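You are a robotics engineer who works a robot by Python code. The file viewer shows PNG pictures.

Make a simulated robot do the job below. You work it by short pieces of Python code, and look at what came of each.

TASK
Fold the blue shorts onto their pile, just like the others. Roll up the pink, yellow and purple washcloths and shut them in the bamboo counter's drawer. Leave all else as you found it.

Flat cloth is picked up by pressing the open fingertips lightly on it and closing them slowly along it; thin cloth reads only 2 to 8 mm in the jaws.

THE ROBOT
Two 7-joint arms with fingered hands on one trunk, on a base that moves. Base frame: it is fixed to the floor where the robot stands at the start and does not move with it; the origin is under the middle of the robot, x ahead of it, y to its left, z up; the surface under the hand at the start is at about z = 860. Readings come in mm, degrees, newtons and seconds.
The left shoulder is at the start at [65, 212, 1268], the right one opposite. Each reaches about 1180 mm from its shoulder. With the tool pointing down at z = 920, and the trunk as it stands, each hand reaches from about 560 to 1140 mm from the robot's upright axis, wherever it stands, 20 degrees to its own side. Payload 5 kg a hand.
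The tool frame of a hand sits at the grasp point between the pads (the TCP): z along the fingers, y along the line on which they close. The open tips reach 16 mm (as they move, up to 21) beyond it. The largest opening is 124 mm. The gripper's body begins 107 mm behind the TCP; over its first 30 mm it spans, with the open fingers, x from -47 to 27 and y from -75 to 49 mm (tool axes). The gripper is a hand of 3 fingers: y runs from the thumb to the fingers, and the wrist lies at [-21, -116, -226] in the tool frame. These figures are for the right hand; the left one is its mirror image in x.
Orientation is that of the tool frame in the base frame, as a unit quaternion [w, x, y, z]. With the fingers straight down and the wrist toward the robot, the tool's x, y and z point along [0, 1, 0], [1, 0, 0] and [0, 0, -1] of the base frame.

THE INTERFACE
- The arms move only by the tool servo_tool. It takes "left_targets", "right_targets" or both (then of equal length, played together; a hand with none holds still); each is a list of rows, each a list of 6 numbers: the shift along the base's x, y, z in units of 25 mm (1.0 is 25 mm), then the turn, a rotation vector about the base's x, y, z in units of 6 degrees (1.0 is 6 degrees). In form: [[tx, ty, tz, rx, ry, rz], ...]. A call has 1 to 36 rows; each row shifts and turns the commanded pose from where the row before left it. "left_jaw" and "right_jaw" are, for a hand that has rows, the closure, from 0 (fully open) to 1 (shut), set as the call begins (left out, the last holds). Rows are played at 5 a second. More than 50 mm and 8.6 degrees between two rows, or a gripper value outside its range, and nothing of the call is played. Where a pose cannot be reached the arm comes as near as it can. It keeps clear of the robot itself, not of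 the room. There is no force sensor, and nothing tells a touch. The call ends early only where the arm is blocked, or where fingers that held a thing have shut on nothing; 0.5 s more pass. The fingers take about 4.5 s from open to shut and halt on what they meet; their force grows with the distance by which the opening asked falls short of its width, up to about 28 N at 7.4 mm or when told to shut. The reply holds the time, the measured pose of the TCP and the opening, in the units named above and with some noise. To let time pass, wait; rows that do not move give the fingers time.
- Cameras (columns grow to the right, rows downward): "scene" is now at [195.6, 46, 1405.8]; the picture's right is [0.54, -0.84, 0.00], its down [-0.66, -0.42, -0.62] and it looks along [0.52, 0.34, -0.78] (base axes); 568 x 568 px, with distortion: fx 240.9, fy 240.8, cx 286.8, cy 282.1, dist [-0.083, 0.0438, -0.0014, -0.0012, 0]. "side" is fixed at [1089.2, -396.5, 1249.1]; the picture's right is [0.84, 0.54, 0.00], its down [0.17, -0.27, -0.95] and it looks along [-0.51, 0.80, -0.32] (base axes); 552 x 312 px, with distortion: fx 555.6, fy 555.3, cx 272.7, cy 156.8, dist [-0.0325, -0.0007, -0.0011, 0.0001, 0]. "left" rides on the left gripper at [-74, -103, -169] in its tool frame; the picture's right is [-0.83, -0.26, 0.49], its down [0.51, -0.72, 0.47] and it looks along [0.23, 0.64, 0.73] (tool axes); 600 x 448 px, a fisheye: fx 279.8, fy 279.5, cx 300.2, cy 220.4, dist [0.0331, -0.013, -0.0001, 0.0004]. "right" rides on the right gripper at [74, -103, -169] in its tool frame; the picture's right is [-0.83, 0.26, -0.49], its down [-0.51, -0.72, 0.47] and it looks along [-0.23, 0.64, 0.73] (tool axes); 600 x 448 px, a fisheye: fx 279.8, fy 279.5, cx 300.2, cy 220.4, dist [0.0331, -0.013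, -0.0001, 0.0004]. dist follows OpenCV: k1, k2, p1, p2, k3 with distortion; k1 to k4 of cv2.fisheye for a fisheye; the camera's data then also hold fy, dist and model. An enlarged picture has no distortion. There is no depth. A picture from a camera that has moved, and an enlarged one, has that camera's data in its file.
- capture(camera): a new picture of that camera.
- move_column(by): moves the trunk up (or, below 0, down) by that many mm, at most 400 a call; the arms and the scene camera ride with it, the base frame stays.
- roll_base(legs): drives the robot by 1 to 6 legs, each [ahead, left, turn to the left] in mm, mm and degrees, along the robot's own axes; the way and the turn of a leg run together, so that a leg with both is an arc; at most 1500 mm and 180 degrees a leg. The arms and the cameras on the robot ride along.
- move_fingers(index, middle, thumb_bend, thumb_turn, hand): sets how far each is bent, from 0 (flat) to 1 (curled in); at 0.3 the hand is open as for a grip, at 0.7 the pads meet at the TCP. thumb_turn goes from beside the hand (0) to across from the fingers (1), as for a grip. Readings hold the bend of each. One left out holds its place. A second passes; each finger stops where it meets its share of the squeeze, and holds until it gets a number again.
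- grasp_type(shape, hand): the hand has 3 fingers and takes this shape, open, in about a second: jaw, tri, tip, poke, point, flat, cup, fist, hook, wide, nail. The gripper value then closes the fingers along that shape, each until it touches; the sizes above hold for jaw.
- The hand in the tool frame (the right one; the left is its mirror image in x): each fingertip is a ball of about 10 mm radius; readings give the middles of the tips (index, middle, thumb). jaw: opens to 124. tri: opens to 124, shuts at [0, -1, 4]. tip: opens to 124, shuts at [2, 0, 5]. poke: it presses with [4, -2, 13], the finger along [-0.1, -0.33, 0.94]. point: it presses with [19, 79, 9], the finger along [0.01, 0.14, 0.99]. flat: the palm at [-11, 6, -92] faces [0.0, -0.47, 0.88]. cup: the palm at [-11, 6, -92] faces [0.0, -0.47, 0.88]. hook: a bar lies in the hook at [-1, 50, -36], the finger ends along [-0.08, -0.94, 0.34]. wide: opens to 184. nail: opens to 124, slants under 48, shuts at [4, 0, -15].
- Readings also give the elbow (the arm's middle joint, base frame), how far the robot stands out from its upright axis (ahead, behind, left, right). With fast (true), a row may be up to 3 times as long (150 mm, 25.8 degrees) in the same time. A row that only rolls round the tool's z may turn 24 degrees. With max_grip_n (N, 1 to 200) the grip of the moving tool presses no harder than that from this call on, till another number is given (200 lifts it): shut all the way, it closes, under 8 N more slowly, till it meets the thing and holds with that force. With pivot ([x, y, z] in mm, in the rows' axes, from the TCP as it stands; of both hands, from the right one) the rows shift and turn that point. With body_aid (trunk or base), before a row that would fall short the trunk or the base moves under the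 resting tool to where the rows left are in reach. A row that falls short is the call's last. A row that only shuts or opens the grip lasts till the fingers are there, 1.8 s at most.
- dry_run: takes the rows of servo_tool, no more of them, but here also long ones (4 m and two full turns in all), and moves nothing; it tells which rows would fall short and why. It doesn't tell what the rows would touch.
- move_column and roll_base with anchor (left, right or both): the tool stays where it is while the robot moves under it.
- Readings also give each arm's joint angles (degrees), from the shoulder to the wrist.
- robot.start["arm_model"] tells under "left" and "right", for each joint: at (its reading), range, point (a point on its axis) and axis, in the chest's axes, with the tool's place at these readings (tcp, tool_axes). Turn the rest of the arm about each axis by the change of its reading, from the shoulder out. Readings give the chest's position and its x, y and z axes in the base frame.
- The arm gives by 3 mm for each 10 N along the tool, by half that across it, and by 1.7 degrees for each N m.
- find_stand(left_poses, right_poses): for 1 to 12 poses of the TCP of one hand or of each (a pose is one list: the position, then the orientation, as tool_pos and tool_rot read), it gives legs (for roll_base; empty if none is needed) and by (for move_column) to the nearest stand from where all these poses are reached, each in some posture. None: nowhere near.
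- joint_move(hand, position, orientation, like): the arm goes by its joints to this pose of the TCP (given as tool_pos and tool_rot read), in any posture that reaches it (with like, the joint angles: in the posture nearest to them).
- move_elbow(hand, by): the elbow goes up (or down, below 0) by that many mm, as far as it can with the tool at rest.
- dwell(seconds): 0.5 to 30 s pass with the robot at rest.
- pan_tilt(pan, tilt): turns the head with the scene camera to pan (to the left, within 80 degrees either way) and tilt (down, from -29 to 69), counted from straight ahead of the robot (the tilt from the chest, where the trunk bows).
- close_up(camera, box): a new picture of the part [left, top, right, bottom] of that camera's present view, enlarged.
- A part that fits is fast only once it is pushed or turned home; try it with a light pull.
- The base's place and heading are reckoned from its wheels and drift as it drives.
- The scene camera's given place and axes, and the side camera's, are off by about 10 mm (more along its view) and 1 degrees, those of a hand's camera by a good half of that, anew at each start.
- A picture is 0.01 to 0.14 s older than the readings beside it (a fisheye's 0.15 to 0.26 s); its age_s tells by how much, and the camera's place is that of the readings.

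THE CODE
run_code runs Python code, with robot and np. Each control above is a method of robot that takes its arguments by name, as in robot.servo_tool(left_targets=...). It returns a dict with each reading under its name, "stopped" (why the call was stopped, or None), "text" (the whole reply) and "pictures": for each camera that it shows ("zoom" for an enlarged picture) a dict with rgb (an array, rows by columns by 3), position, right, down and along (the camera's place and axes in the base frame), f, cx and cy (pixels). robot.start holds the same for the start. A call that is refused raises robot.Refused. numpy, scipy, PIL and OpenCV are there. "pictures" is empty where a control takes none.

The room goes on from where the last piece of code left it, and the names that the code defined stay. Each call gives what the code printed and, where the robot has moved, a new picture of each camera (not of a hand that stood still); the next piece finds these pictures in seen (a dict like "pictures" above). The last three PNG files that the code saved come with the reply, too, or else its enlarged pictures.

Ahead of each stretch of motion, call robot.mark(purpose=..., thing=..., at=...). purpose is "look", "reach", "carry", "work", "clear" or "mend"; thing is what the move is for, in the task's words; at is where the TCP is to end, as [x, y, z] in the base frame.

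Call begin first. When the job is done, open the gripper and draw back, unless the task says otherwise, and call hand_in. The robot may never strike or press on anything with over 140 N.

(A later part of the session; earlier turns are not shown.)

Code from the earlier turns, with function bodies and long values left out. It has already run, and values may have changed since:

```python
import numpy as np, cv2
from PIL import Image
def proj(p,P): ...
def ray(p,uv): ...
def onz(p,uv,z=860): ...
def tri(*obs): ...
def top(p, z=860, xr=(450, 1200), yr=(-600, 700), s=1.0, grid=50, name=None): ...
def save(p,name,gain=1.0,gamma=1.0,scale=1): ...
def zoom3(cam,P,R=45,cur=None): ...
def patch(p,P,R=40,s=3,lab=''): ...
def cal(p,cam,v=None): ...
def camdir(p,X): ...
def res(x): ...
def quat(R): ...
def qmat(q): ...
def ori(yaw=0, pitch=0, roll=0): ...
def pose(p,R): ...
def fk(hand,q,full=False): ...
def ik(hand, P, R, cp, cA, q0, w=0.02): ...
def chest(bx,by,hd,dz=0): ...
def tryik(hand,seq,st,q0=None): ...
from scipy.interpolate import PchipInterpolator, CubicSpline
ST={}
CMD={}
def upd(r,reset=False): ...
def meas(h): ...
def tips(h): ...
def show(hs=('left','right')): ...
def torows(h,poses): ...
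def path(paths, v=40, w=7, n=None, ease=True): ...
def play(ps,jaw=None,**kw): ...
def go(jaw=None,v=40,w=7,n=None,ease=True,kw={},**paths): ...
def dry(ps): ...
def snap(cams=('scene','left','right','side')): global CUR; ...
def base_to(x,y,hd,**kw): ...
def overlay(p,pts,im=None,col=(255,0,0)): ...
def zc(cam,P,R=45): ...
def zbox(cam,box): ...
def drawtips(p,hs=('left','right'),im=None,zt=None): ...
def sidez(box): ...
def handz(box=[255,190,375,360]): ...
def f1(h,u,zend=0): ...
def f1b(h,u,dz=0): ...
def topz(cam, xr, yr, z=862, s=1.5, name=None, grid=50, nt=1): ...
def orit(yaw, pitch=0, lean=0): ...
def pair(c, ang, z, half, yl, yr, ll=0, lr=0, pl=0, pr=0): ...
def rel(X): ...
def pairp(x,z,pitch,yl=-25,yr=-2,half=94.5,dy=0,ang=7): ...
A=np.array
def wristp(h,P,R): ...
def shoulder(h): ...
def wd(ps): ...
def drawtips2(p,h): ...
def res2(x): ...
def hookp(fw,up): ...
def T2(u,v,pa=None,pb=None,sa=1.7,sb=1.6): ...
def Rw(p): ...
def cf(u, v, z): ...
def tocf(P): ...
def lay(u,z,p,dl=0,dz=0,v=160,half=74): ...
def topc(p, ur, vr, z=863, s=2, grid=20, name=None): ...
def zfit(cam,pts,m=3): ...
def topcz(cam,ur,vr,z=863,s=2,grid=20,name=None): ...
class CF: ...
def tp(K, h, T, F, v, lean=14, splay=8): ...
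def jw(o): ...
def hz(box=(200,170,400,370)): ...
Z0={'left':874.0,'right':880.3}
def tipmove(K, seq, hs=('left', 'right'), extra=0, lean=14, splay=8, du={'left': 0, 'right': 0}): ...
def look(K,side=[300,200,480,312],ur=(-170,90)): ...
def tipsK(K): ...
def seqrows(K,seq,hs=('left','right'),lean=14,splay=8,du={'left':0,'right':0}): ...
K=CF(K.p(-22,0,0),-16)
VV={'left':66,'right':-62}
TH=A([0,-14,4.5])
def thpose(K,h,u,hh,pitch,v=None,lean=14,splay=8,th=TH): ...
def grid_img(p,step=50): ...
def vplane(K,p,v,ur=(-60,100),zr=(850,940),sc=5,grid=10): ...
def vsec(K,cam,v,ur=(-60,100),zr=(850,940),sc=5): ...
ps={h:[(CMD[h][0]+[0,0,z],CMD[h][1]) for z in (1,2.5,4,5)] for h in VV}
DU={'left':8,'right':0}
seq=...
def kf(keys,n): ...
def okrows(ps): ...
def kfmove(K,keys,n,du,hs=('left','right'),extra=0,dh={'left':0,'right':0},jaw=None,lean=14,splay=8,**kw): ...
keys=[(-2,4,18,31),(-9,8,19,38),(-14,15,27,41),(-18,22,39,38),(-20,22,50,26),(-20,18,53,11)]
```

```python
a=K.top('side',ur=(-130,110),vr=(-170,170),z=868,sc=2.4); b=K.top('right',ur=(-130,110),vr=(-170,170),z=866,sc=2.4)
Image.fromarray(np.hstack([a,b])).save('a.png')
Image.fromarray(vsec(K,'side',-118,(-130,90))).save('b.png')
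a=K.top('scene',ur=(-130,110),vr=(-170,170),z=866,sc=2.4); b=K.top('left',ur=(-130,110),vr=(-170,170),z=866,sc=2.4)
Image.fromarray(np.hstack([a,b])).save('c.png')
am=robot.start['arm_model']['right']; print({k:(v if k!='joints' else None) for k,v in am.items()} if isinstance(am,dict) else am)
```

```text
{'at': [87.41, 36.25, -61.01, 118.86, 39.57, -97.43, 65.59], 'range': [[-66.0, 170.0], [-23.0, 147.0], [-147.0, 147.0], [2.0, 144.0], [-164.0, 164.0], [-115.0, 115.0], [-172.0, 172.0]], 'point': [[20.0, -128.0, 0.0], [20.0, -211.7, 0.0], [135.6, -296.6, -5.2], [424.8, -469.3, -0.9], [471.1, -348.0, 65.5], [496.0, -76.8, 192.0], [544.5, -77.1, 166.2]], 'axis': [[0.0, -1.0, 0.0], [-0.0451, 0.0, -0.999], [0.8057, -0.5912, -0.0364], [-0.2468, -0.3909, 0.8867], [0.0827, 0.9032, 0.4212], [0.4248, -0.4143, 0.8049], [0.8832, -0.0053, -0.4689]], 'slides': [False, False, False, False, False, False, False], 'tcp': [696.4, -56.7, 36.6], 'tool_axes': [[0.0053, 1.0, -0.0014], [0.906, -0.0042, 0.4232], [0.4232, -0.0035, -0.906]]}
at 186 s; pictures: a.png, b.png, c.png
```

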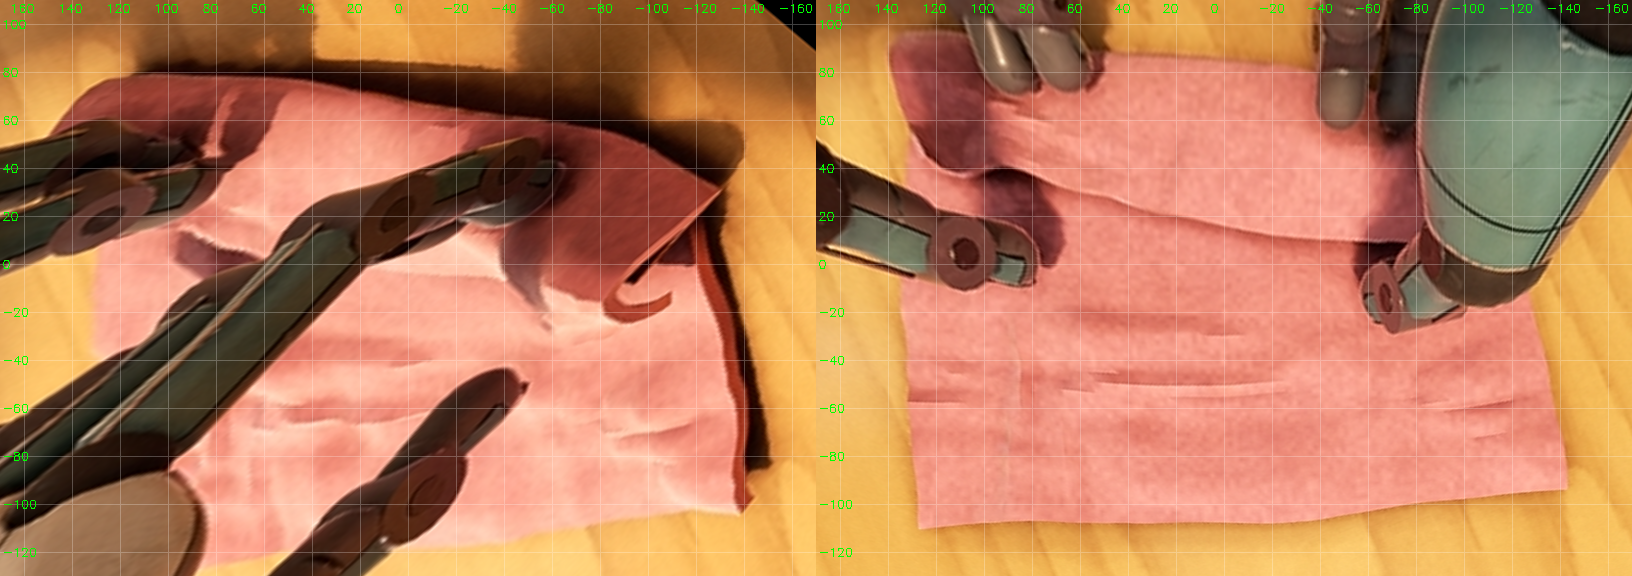

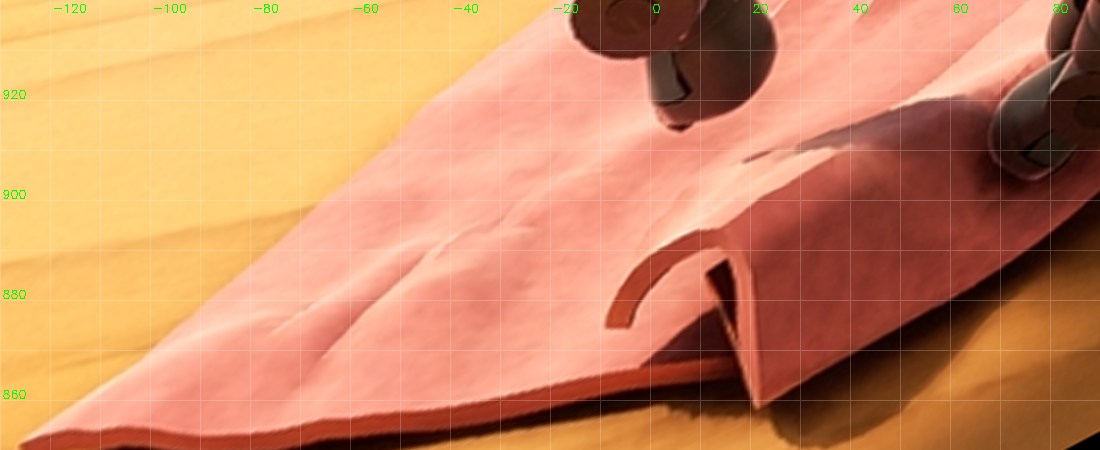

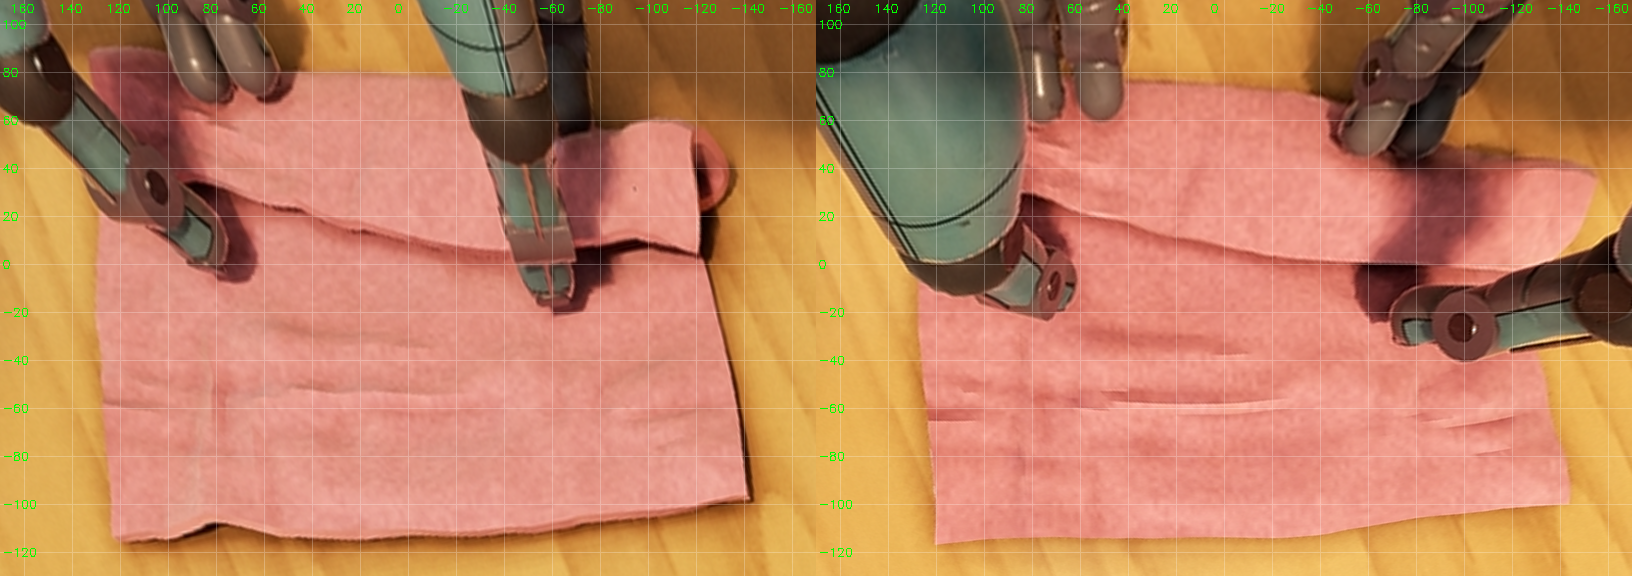

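```python
robot.mark(purpose='mend',thing='pink washcloth',at=K.p(55,-57,880).tolist())
def tseq(K,seqs,lean=14,splay=8):
    # seqs: {hand: rows of (Tu,Th,Fu,Fh,v)}
    ps={};jj={}
    for h,s in seqs.items():
        rr=[tp(K,h,(a,Z0[h]+b),(c,Z0[h]+d),v,lean,splay) for a,b,c,d,v in s]; ps[h]=[r[0] for r in rr]; jj[h]=jw(rr[-1][1])
    return ps,jj
def tkeys(K,keys,n,extra=0,jaw=None,lean=14,splay=8,**kw):
    while True:
        ps,jj=tseq(K,{h:kf(k,n) for h,k in keys.items()},lean,splay); ps={h:p+[p[-1]]*extra for h,p in ps.items()}
        if okrows(ps): break
        n+=1
        if n>40: raise Exception('too far')
    d=robot.dry_run(**{h+'_targets':torows(h,ps[h]) for h in ps})
    if 'every row' not in d['text']: print(d['text']); raise Exception('reach')
    return play(ps,jaw=jj if jaw is None else jaw,**kw)
r=tkeys(K,{'left':[(-11,17,61,11,66),(-6,22,70,24,63),(8,18,90,21,59),(14,8,97,8,58),(14,1.5,97,0,58)],
           'right':[(-19,18,53,10,-62),(-17,22,58,25,-60),(-11,20,72,23,-58),(-8,9,76,8,-57),(-8,1.5,76,0,-57)]},8)
VV={'left':58,'right':-57}
r=tkeys(K,{'left':[(14,1.5,97,0,58),(36,1.5,92,1,58),(60,1.5,88,1,58)],'right':[(-8,1.5,76,0,-57),(16,1.5,71,1,-57),(40,1.5,68,1,-57)]},10,extra=2,jaw={'left':1.0,'right':1.0})
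tipsK(K); look(K,side=[310,190,510,312],ur=(-130,130))
```

```text
left err [-0.31 -2.47 -0.73] open 0.0 tips [[83.1, 49.5, 1.3], [82.5, 69.5, -3.7], [62.0, 59.4, 0.2]]
right err [ 0.13  0.79 -0.33] open 0.0 tips [[56.7, -47.5, 2.6], [62.3, -69.8, -3.8], [34.7, -58.1, -0.3]]
at 191 s; pictures: scene, right, left, side, a.png, b.png, c.png
```

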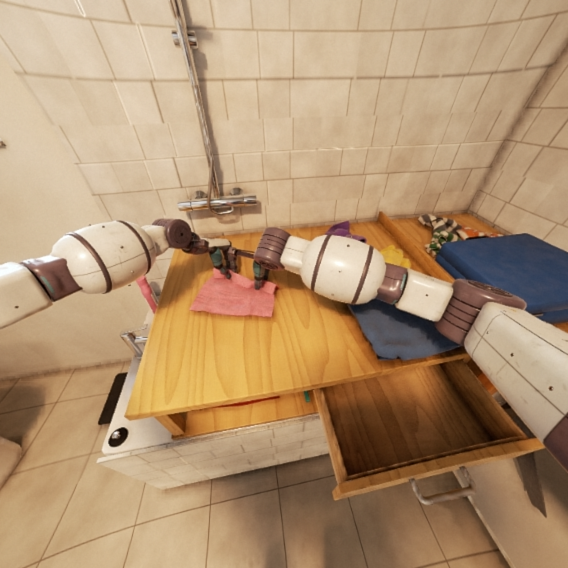

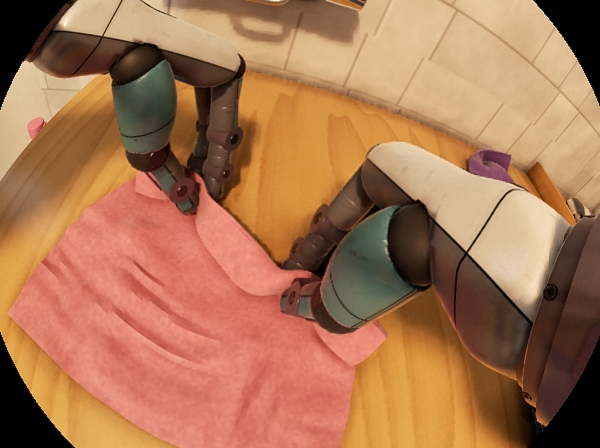

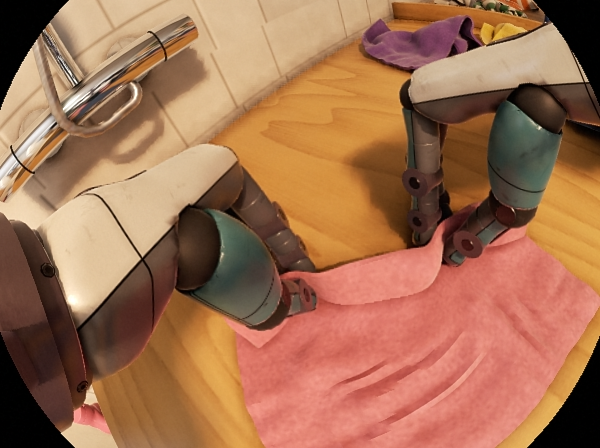

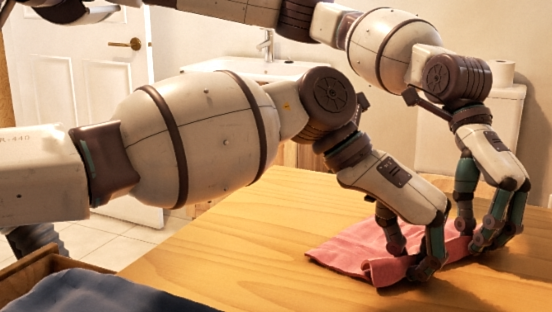

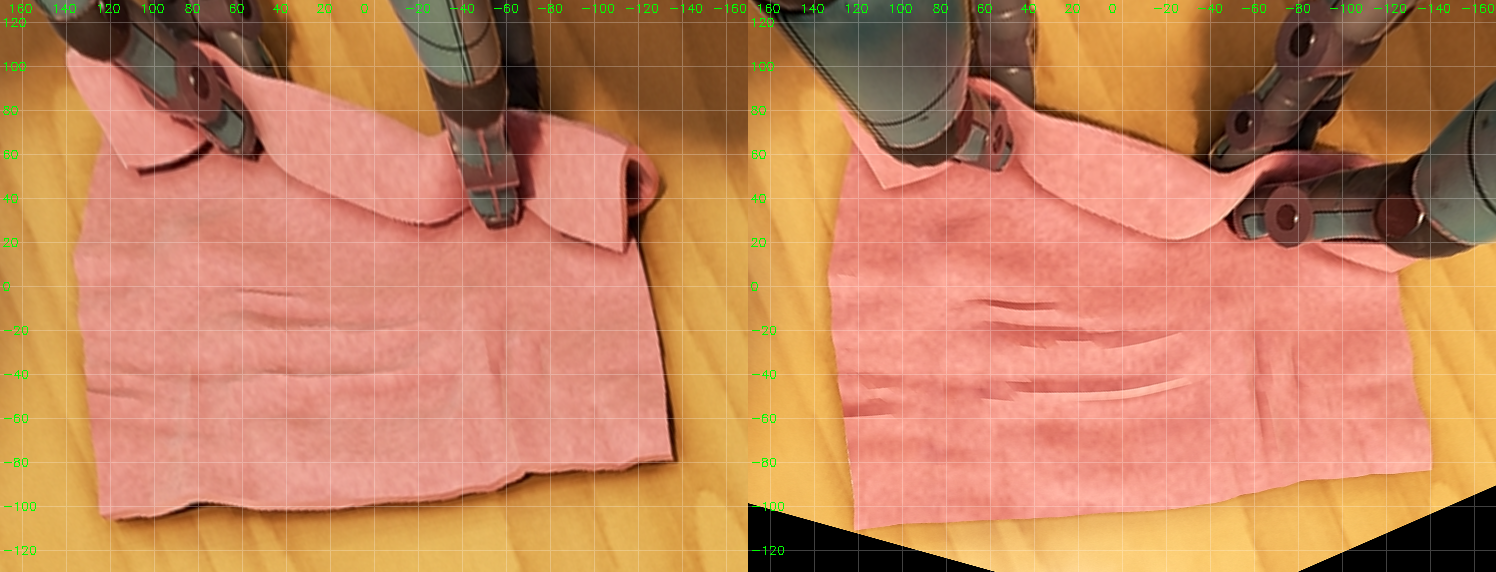

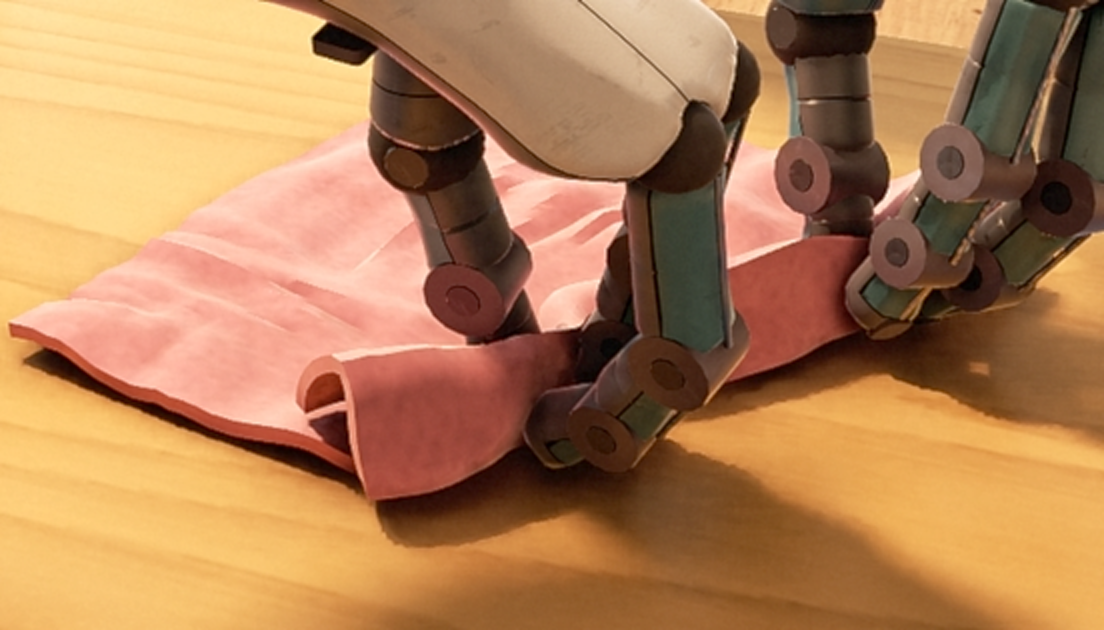

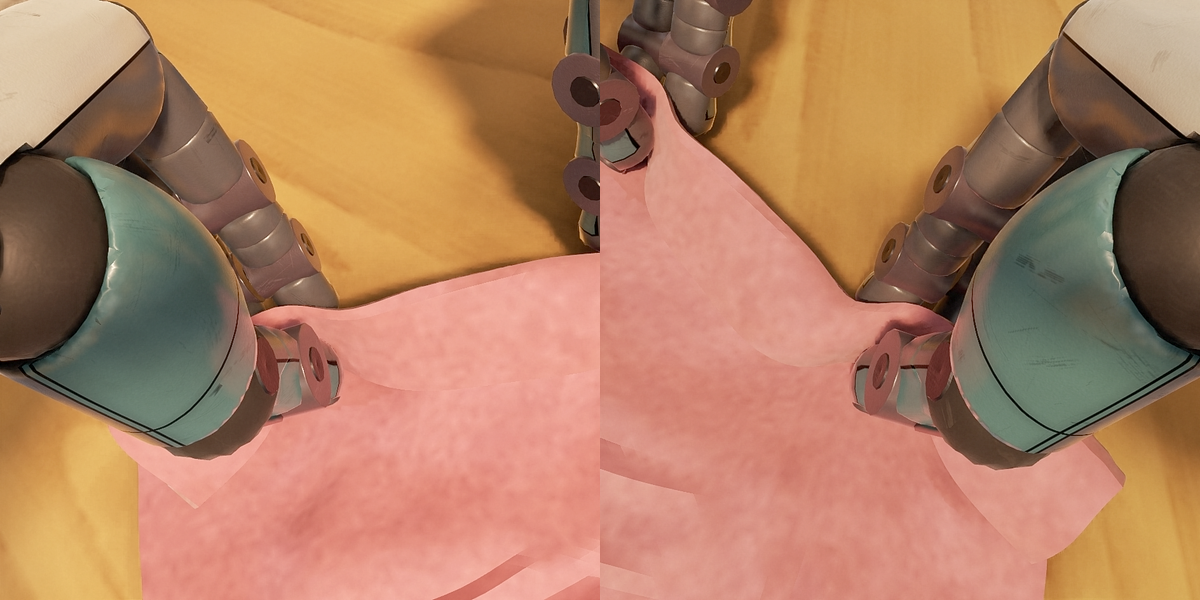

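```python
VT={h:K.inv(CMD[h][0]+CMD[h][1]@TH)[1] for h in VV}; UT={h:K.inv(CMD[h][0]+CMD[h][1]@TH)[0] for h in VV}
UE={'left':48,'right':46}
wp=[(0.2,18,8),(0.7,45,28),(1,66,48)]
ps=path({h:[thpose(K,h,UT[h]+a*(UE[h]-UT[h]),b,c) for a,b,c in wp] for h in VV},v=14,w=6.5)
d=robot.dry_run(**{h+'_targets':torows(h,ps[h]) for h in ps})
if 'every row' in d['text']:
    robot.mark(purpose='work',thing='pink washcloth',at=ps['right'][-1][0].tolist())
    play(ps); tipsK(K); print(ST['right_elbow']); look(K,side=[310,170,510,302],ur=(-130,130))
else: print(d['text'])
```

```text
left err [ 0.15 -0.37 -0.34] open 0.0 tips [[61.0, 46.3, 83.3], [65.1, 71.7, 79.4], [49.6, 58.0, 69.2]]
right err [ 0.22  0.14 -1.04] open 0.0 tips [[60.2, -45.1, 80.8], [65.0, -69.9, 79.0], [45.1, -57.2, 65.6]]
[539.9, -197.0, 1047.9]
at 194 s; pictures: scene, right, left, side, a.png, b.png, c.png
```

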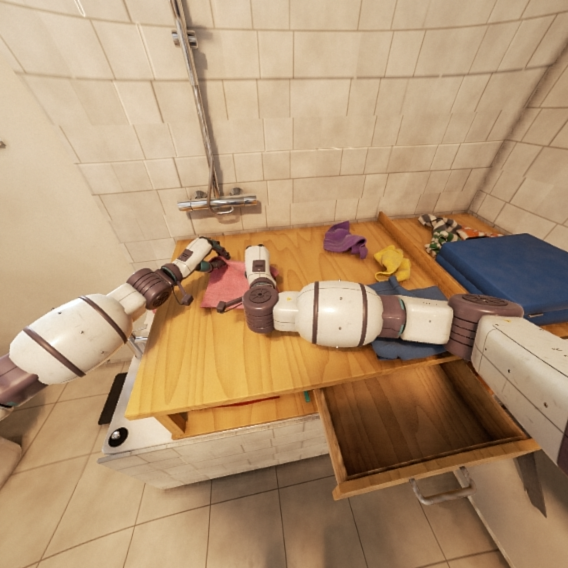

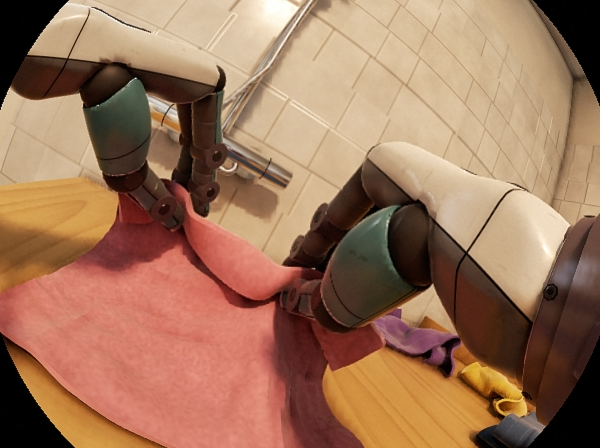

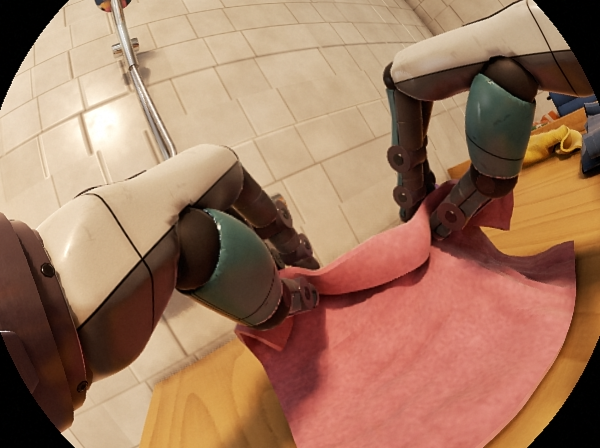

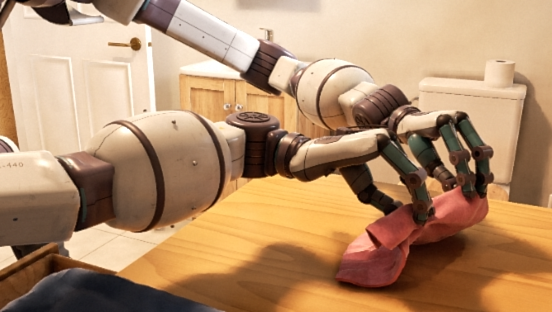

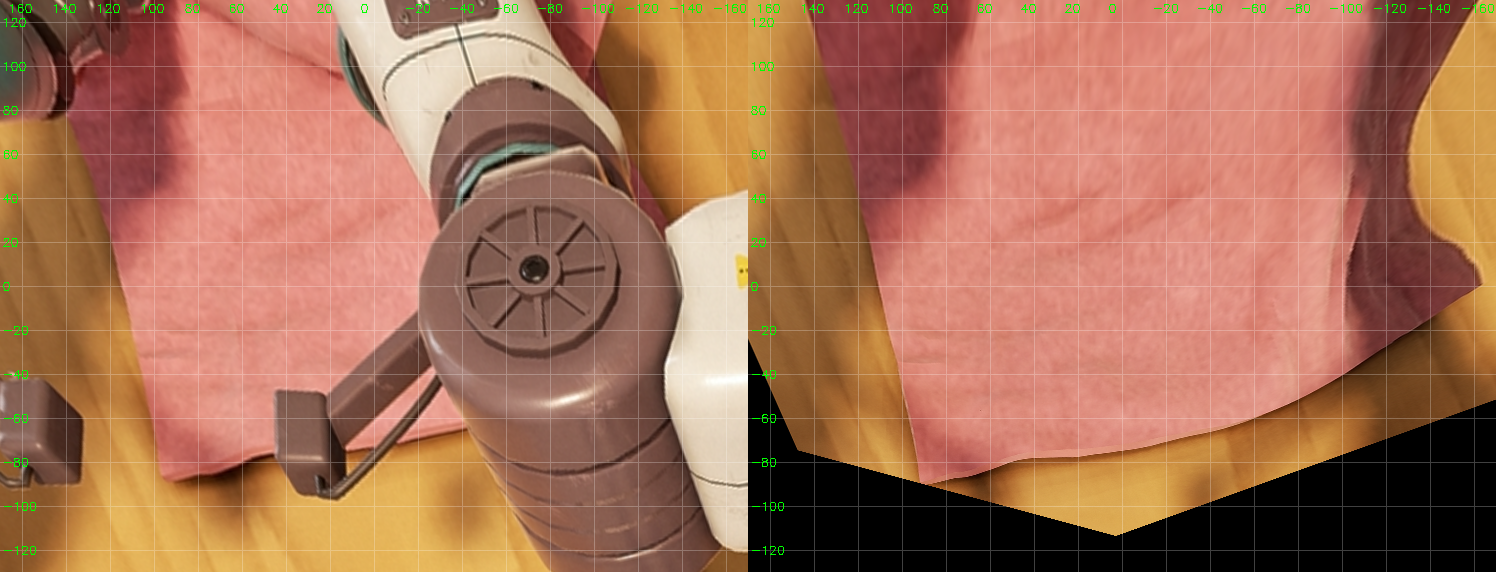

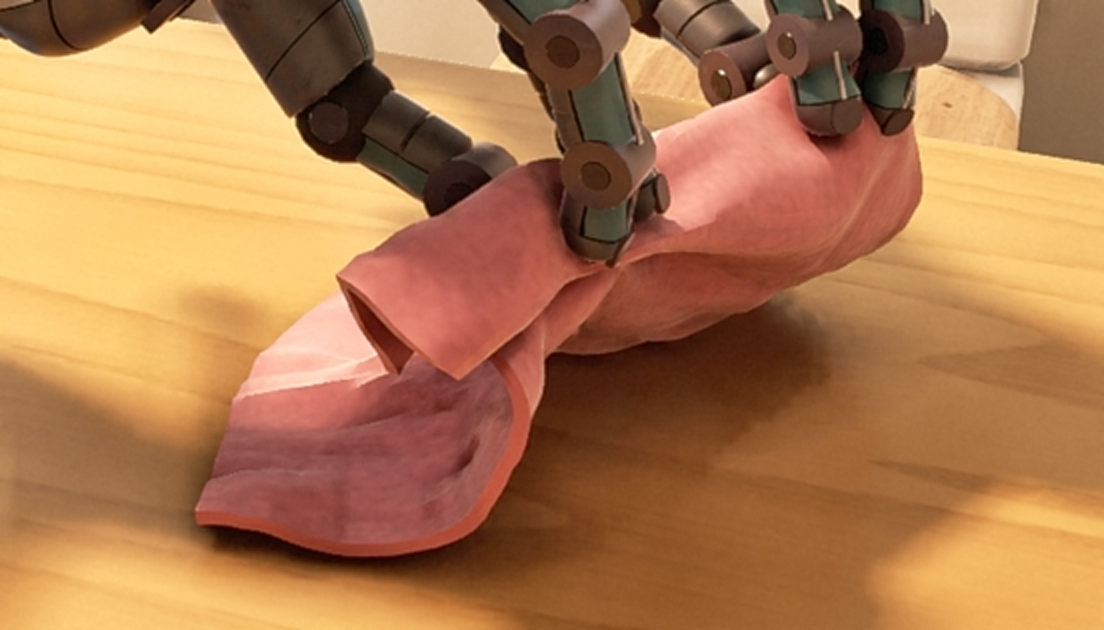

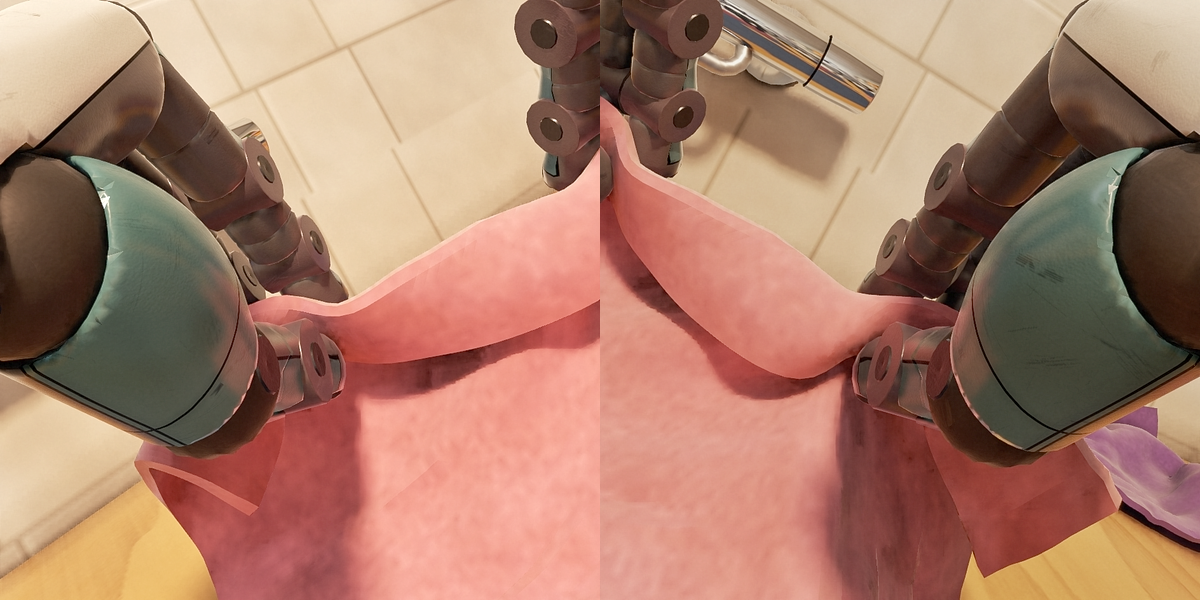

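```python
robot.mark(purpose='mend',thing='pink washcloth',at=K.p(100,-57,895).tolist())
ps=path({'left':[thpose(K,'left',74,48,28,v=60),thpose(K,'left',94,20,8,v=62),thpose(K,'left',100,5,0,v=62)],
         'right':[thpose(K,'right',70,52,28,v=-55),thpose(K,'right',88,30,8,v=-53),thpose(K,'right',93,18,0,v=-52)]},v=16,w=7)
d=robot.dry_run(**{h+'_targets':torows(h,ps[h]) for h in ps}); assert 'every row' in d['text'], d['text']
play(ps)
P,R=CMD['right']
ps={'right':[(P+K.u*a+[0,0,b],R) for a,b in [(0,0),(0,0),(1,1),(3,4),(5,10),(7,18),(9,28),(10,38),(11,46),(11,50)]]}
play(ps,jaw={'right':jw(55)})
tipsK(K); look(K,side=[330,190,540,312],ur=(-100,180))
```

```text
left err [ 0.49 -0.2  -1.14] open 0.0 tips [[121.7, 49.7, 6.8], [121.9, 74.3, 0.5], [101.9, 61.3, 3.9]]
right err [ 0.43  0.04 -1.04] open 55.5 tips [[154.3, -35.8, 69.8], [156.3, -59.1, 64.7], [79.7, -55.9, 68.1]]
at 200 s; pictures: scene, right, left, side, a.png, b.png, c.png
```

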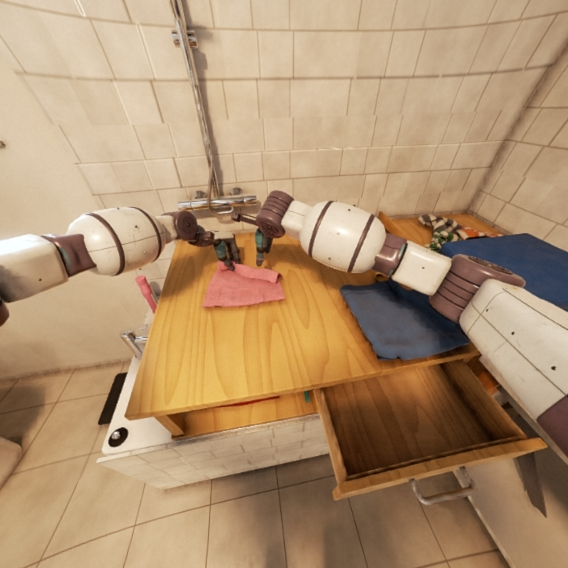

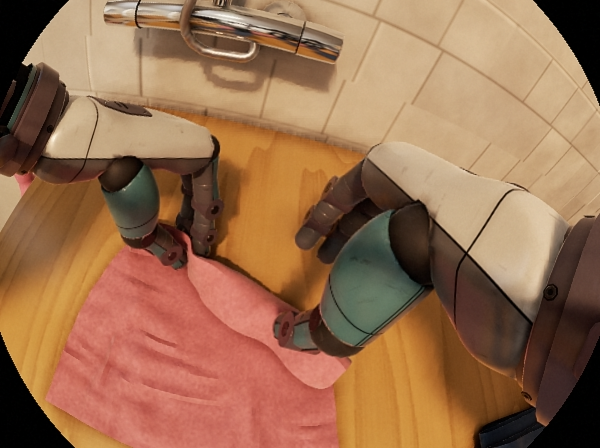

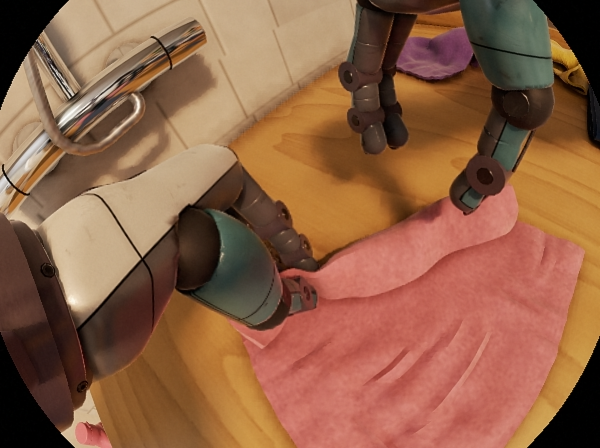

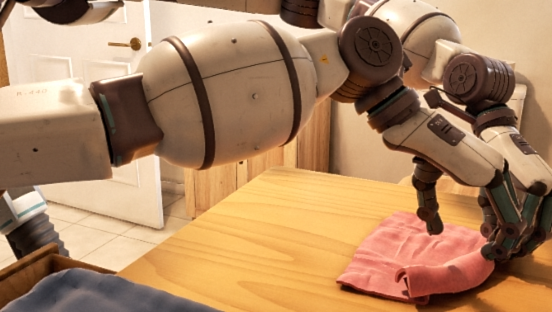

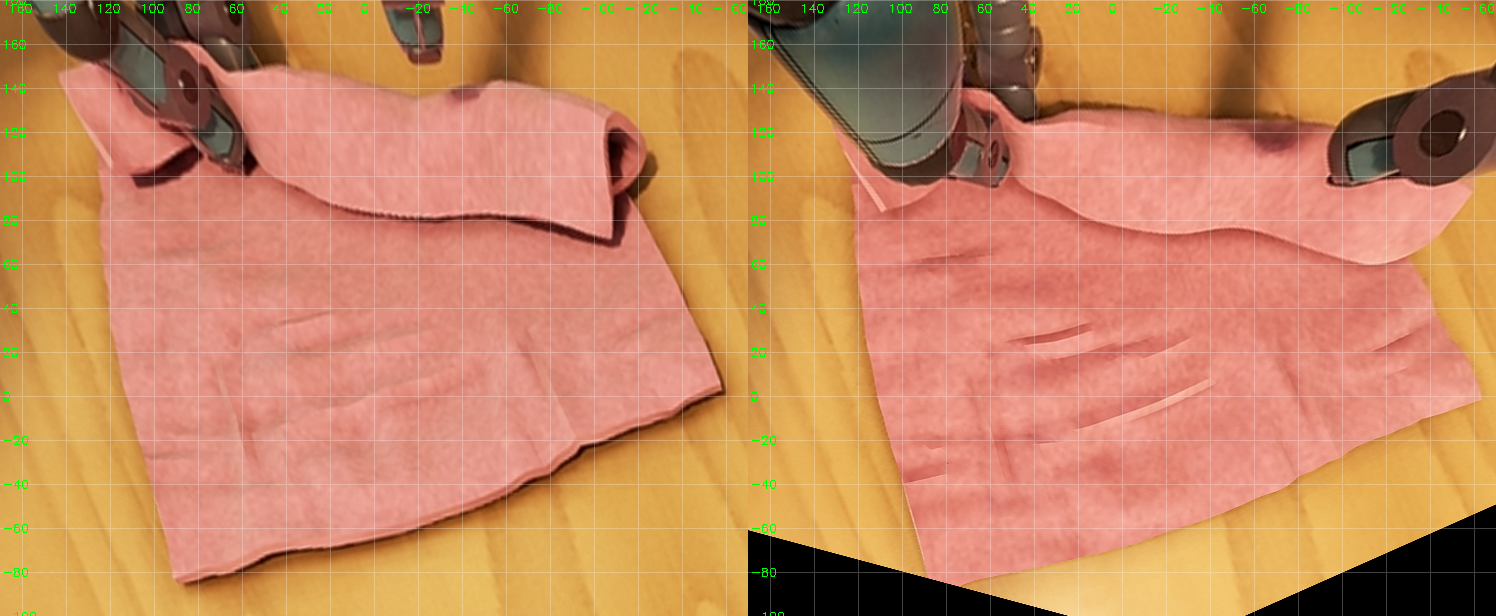

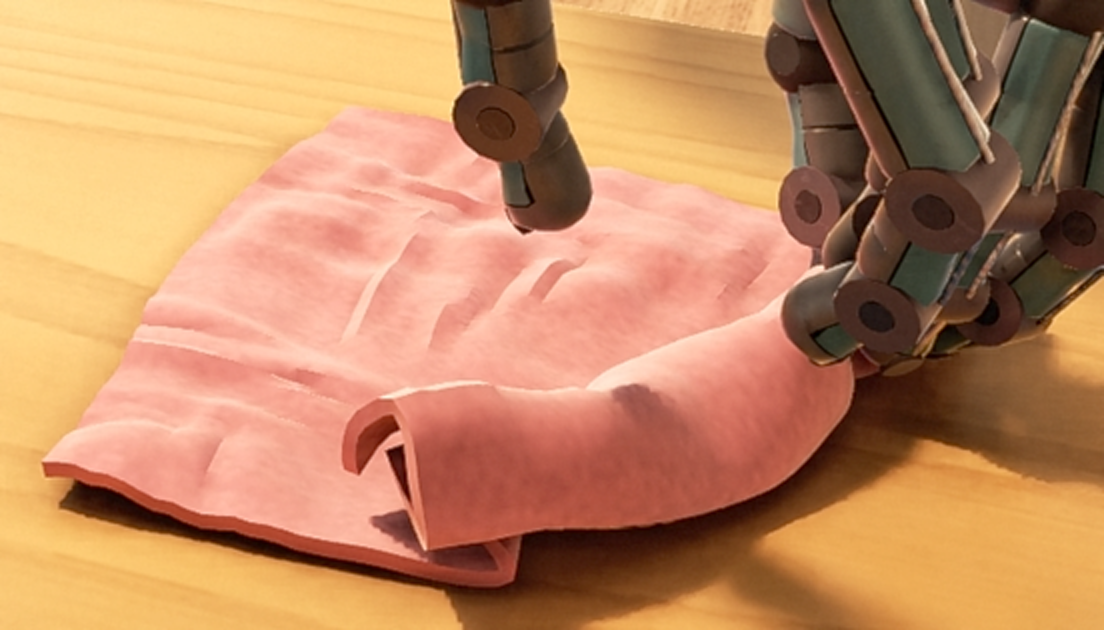

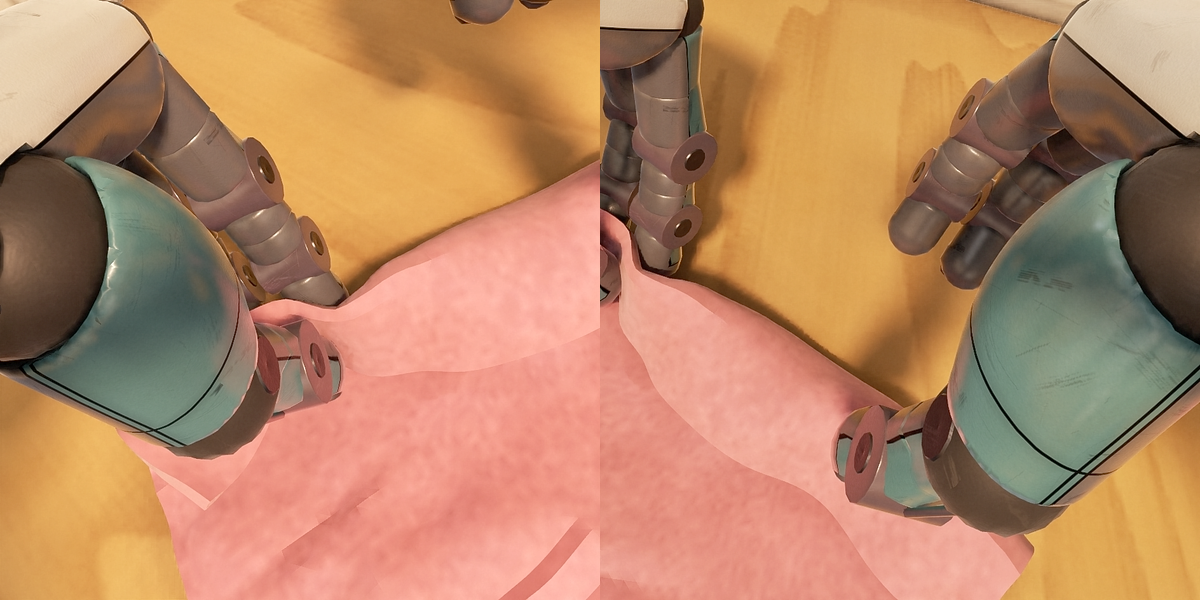

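```python
save(zbox('side',[385,255,455,310]),'a.png',gamma=0.7,scale=2)
p=zfit('scene',[K.p(u,v,z) for u in (50,130) for v in (-60,-140) for z in (860,900)]); save(p,'b.png',gamma=0.8,scale=1.5)
save(zbox('right',[260,300,400,440]),'c.png',gamma=0.8,scale=1.5)
```

```text
at 200 s; pictures: a.png, b.png, c.png
```

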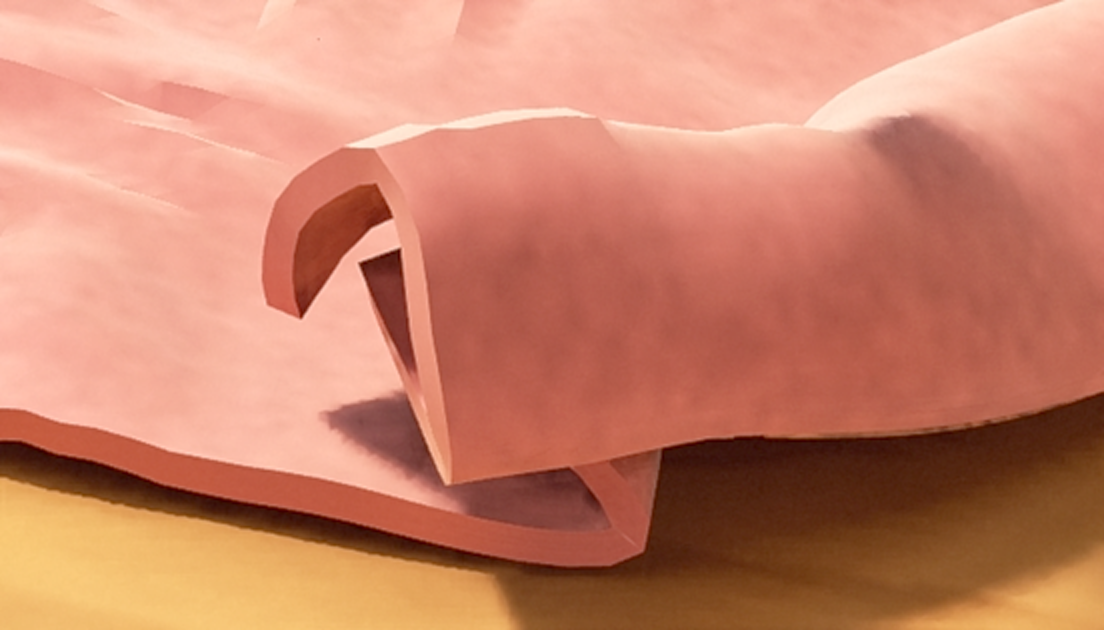

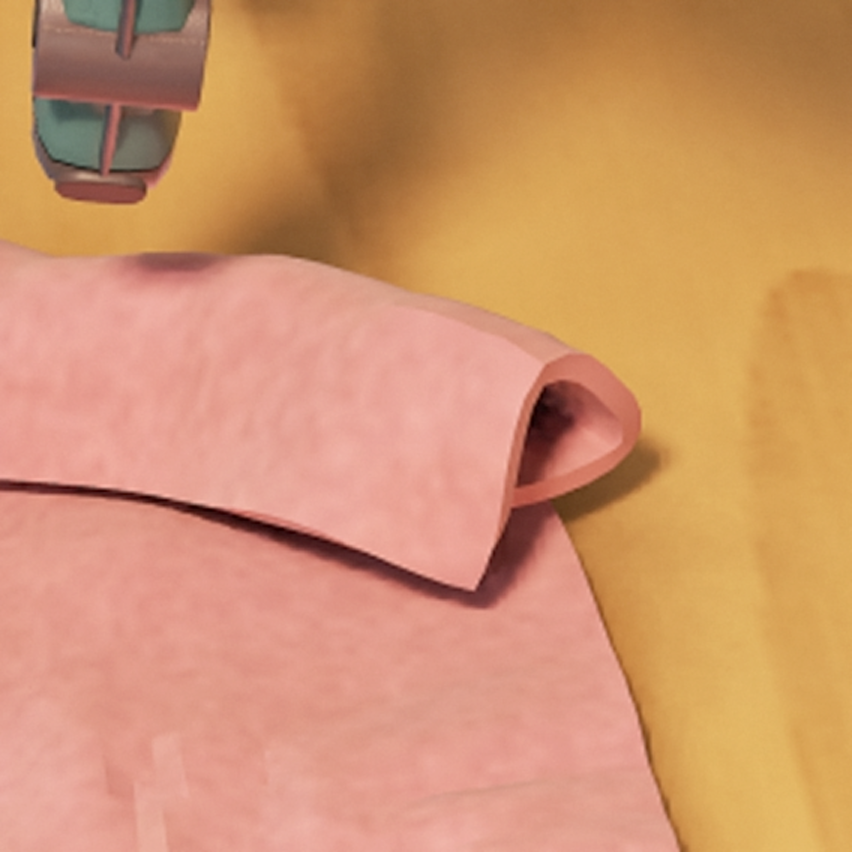

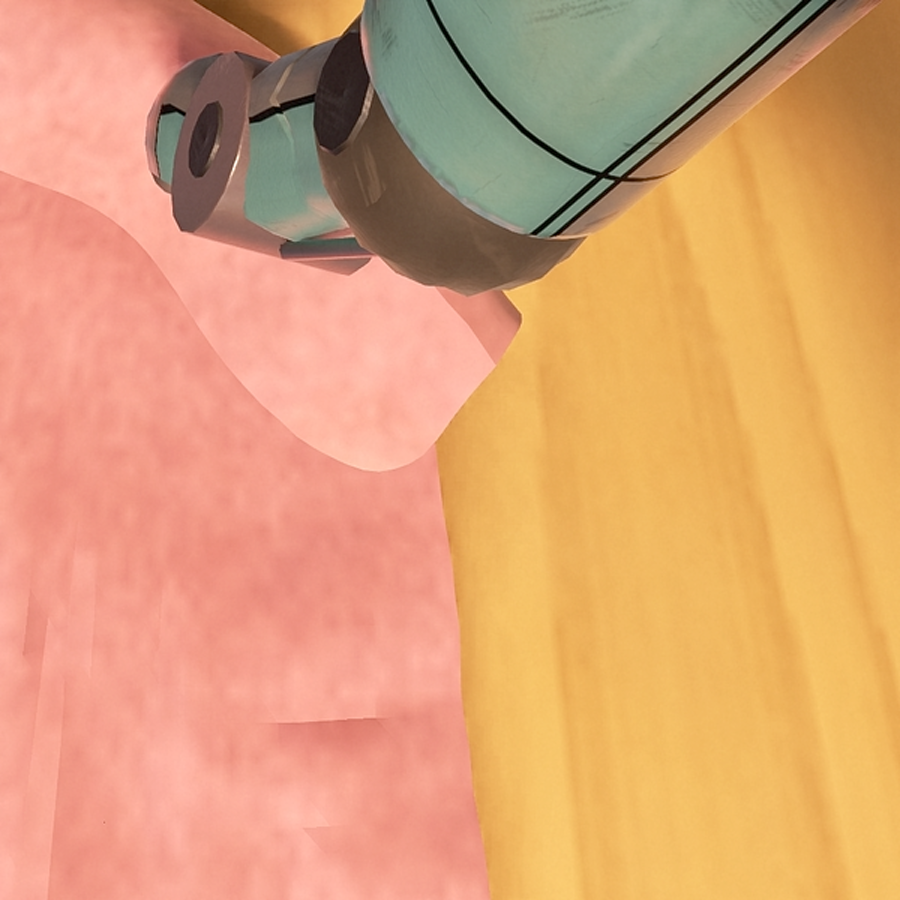

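```python
zs=zbox('side',[385,255,455,310]); zc=zfit('scene',[K.p(u,v,z) for u in (50,130) for v in (-60,-140) for z in (860,900)]); zr=zbox('right',[260,300,400,440])
print(zs['rgb'].shape,zc['rgb'].shape,zr['rgb'].shape)
for n,a,b in [('corner',(285,305),(477,590)),('top',(365,160),(545,375)),('rear',(450,485),(637,425))]:
    X=tri((zs,A(a)/2),(zc,A(b)/1.5)); print(n,X, K.inv(X[0] if isinstance(X,tuple) else X))
for n,a,z in [('nose',(640,550),862),]: print(n,K.inv(onz(zs,A(a)/2,z)))
for a in [(360,262),(565,112),(800,128)]:
    print(a,[K.inv(onz(zs,A(a)/2,z)).tolist() for z in (875,885,895,905)])
```

```text
(315, 552, 3) (568, 568, 3) (600, 600, 3)
corner (array([883.3, 204.1, 877.6]), [2.5, 2.5]) [  58.4 -111.   877.6]
top (array([895.7, 192.1, 906.6]), [1.6, 1.6]) [  73.6 -119.1  906.6]
rear (array([913.4, 178.1, 880.4]), [0.8, 0.8]) [  94.5 -127.7  880.4]
nose [[ 99.3 -96.4 862. ]]
(360, 262) [[[55.1, -89.3, 875.0]], [[64.8, -103.5, 885.0]], [[74.4, -117.6, 895.0]], [[84.1, -131.8, 905.0]]]
(565, 112) [[[50.0, -42.5, 875.0]], [[59.8, -57.9, 885.0]], [[69.6, -73.2, 895.0]], [[79.4, -88.6, 905.0]]]
(800, 128) [[[70.4, -24.1, 875.0]], [[79.7, -39.9, 885.0]], [[88.9, -55.8, 895.0]], [[98.3, -71.6, 905.0]]]
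at 200 s; pictures: 595_zoom.png, 596_zoom.png, 597_zoom.png
```

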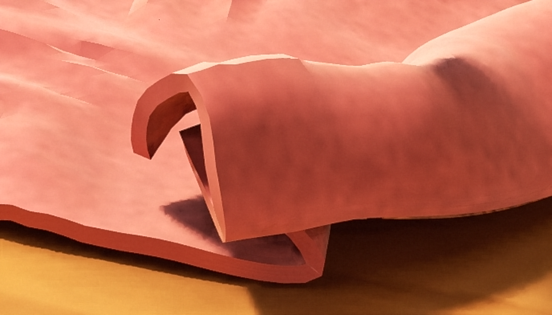

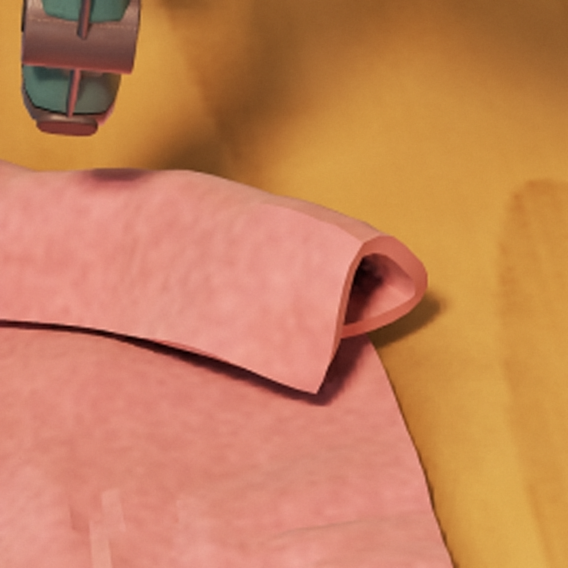

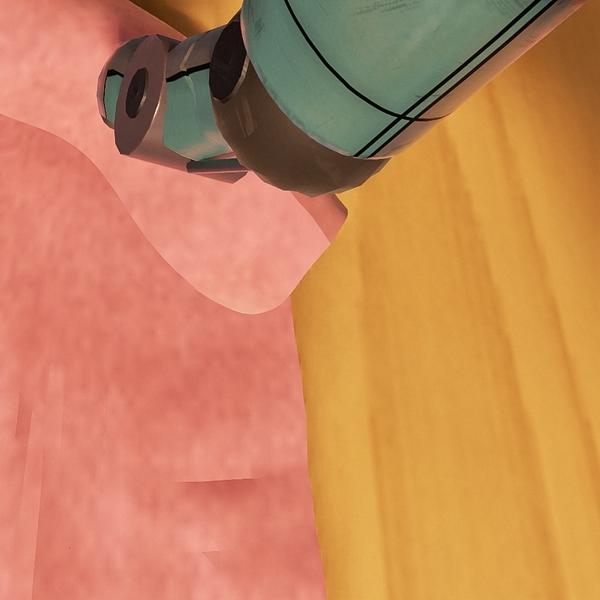

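```python
robot.mark(purpose='mend',thing='pink washcloth',at=K.p(77,-95,900).tolist())
r=tkeys(K,{'right':[(79,68,155,67,-52),(60,62,128,62,-75),(47,45,109,45,-93),(46,23,108,23,-95)]},7)
r=tkeys(K,{'right':[(46,23,108,23,-95),(66,23,88,23,-95)]},8,extra=1,jaw={'right':1.0})
tipsK(K); print(ST['right_fingertips']); look(K,side=[330,190,540,312],ur=(-100,180))
```

```text
left err [ 0.49 -0.3  -1.04] open 0.0 tips [[121.8, 49.6, 6.9], [121.9, 74.2, 0.6], [102.0, 61.2, 4.0]]
right err [ 0.47 -0.37 -0.99] open 0.0 tips [[78.6, -85.8, 22.9], [84.6, -110.9, 16.0], [69.6, -96.3, 22.0]]
[[9.1, 1.8, 5.6], [-17.5, 4.2, 6.2], [0.0, -8.5, 4.0]]
at 206 s; pictures: scene, right, side, a.png, b.png, c.png
```

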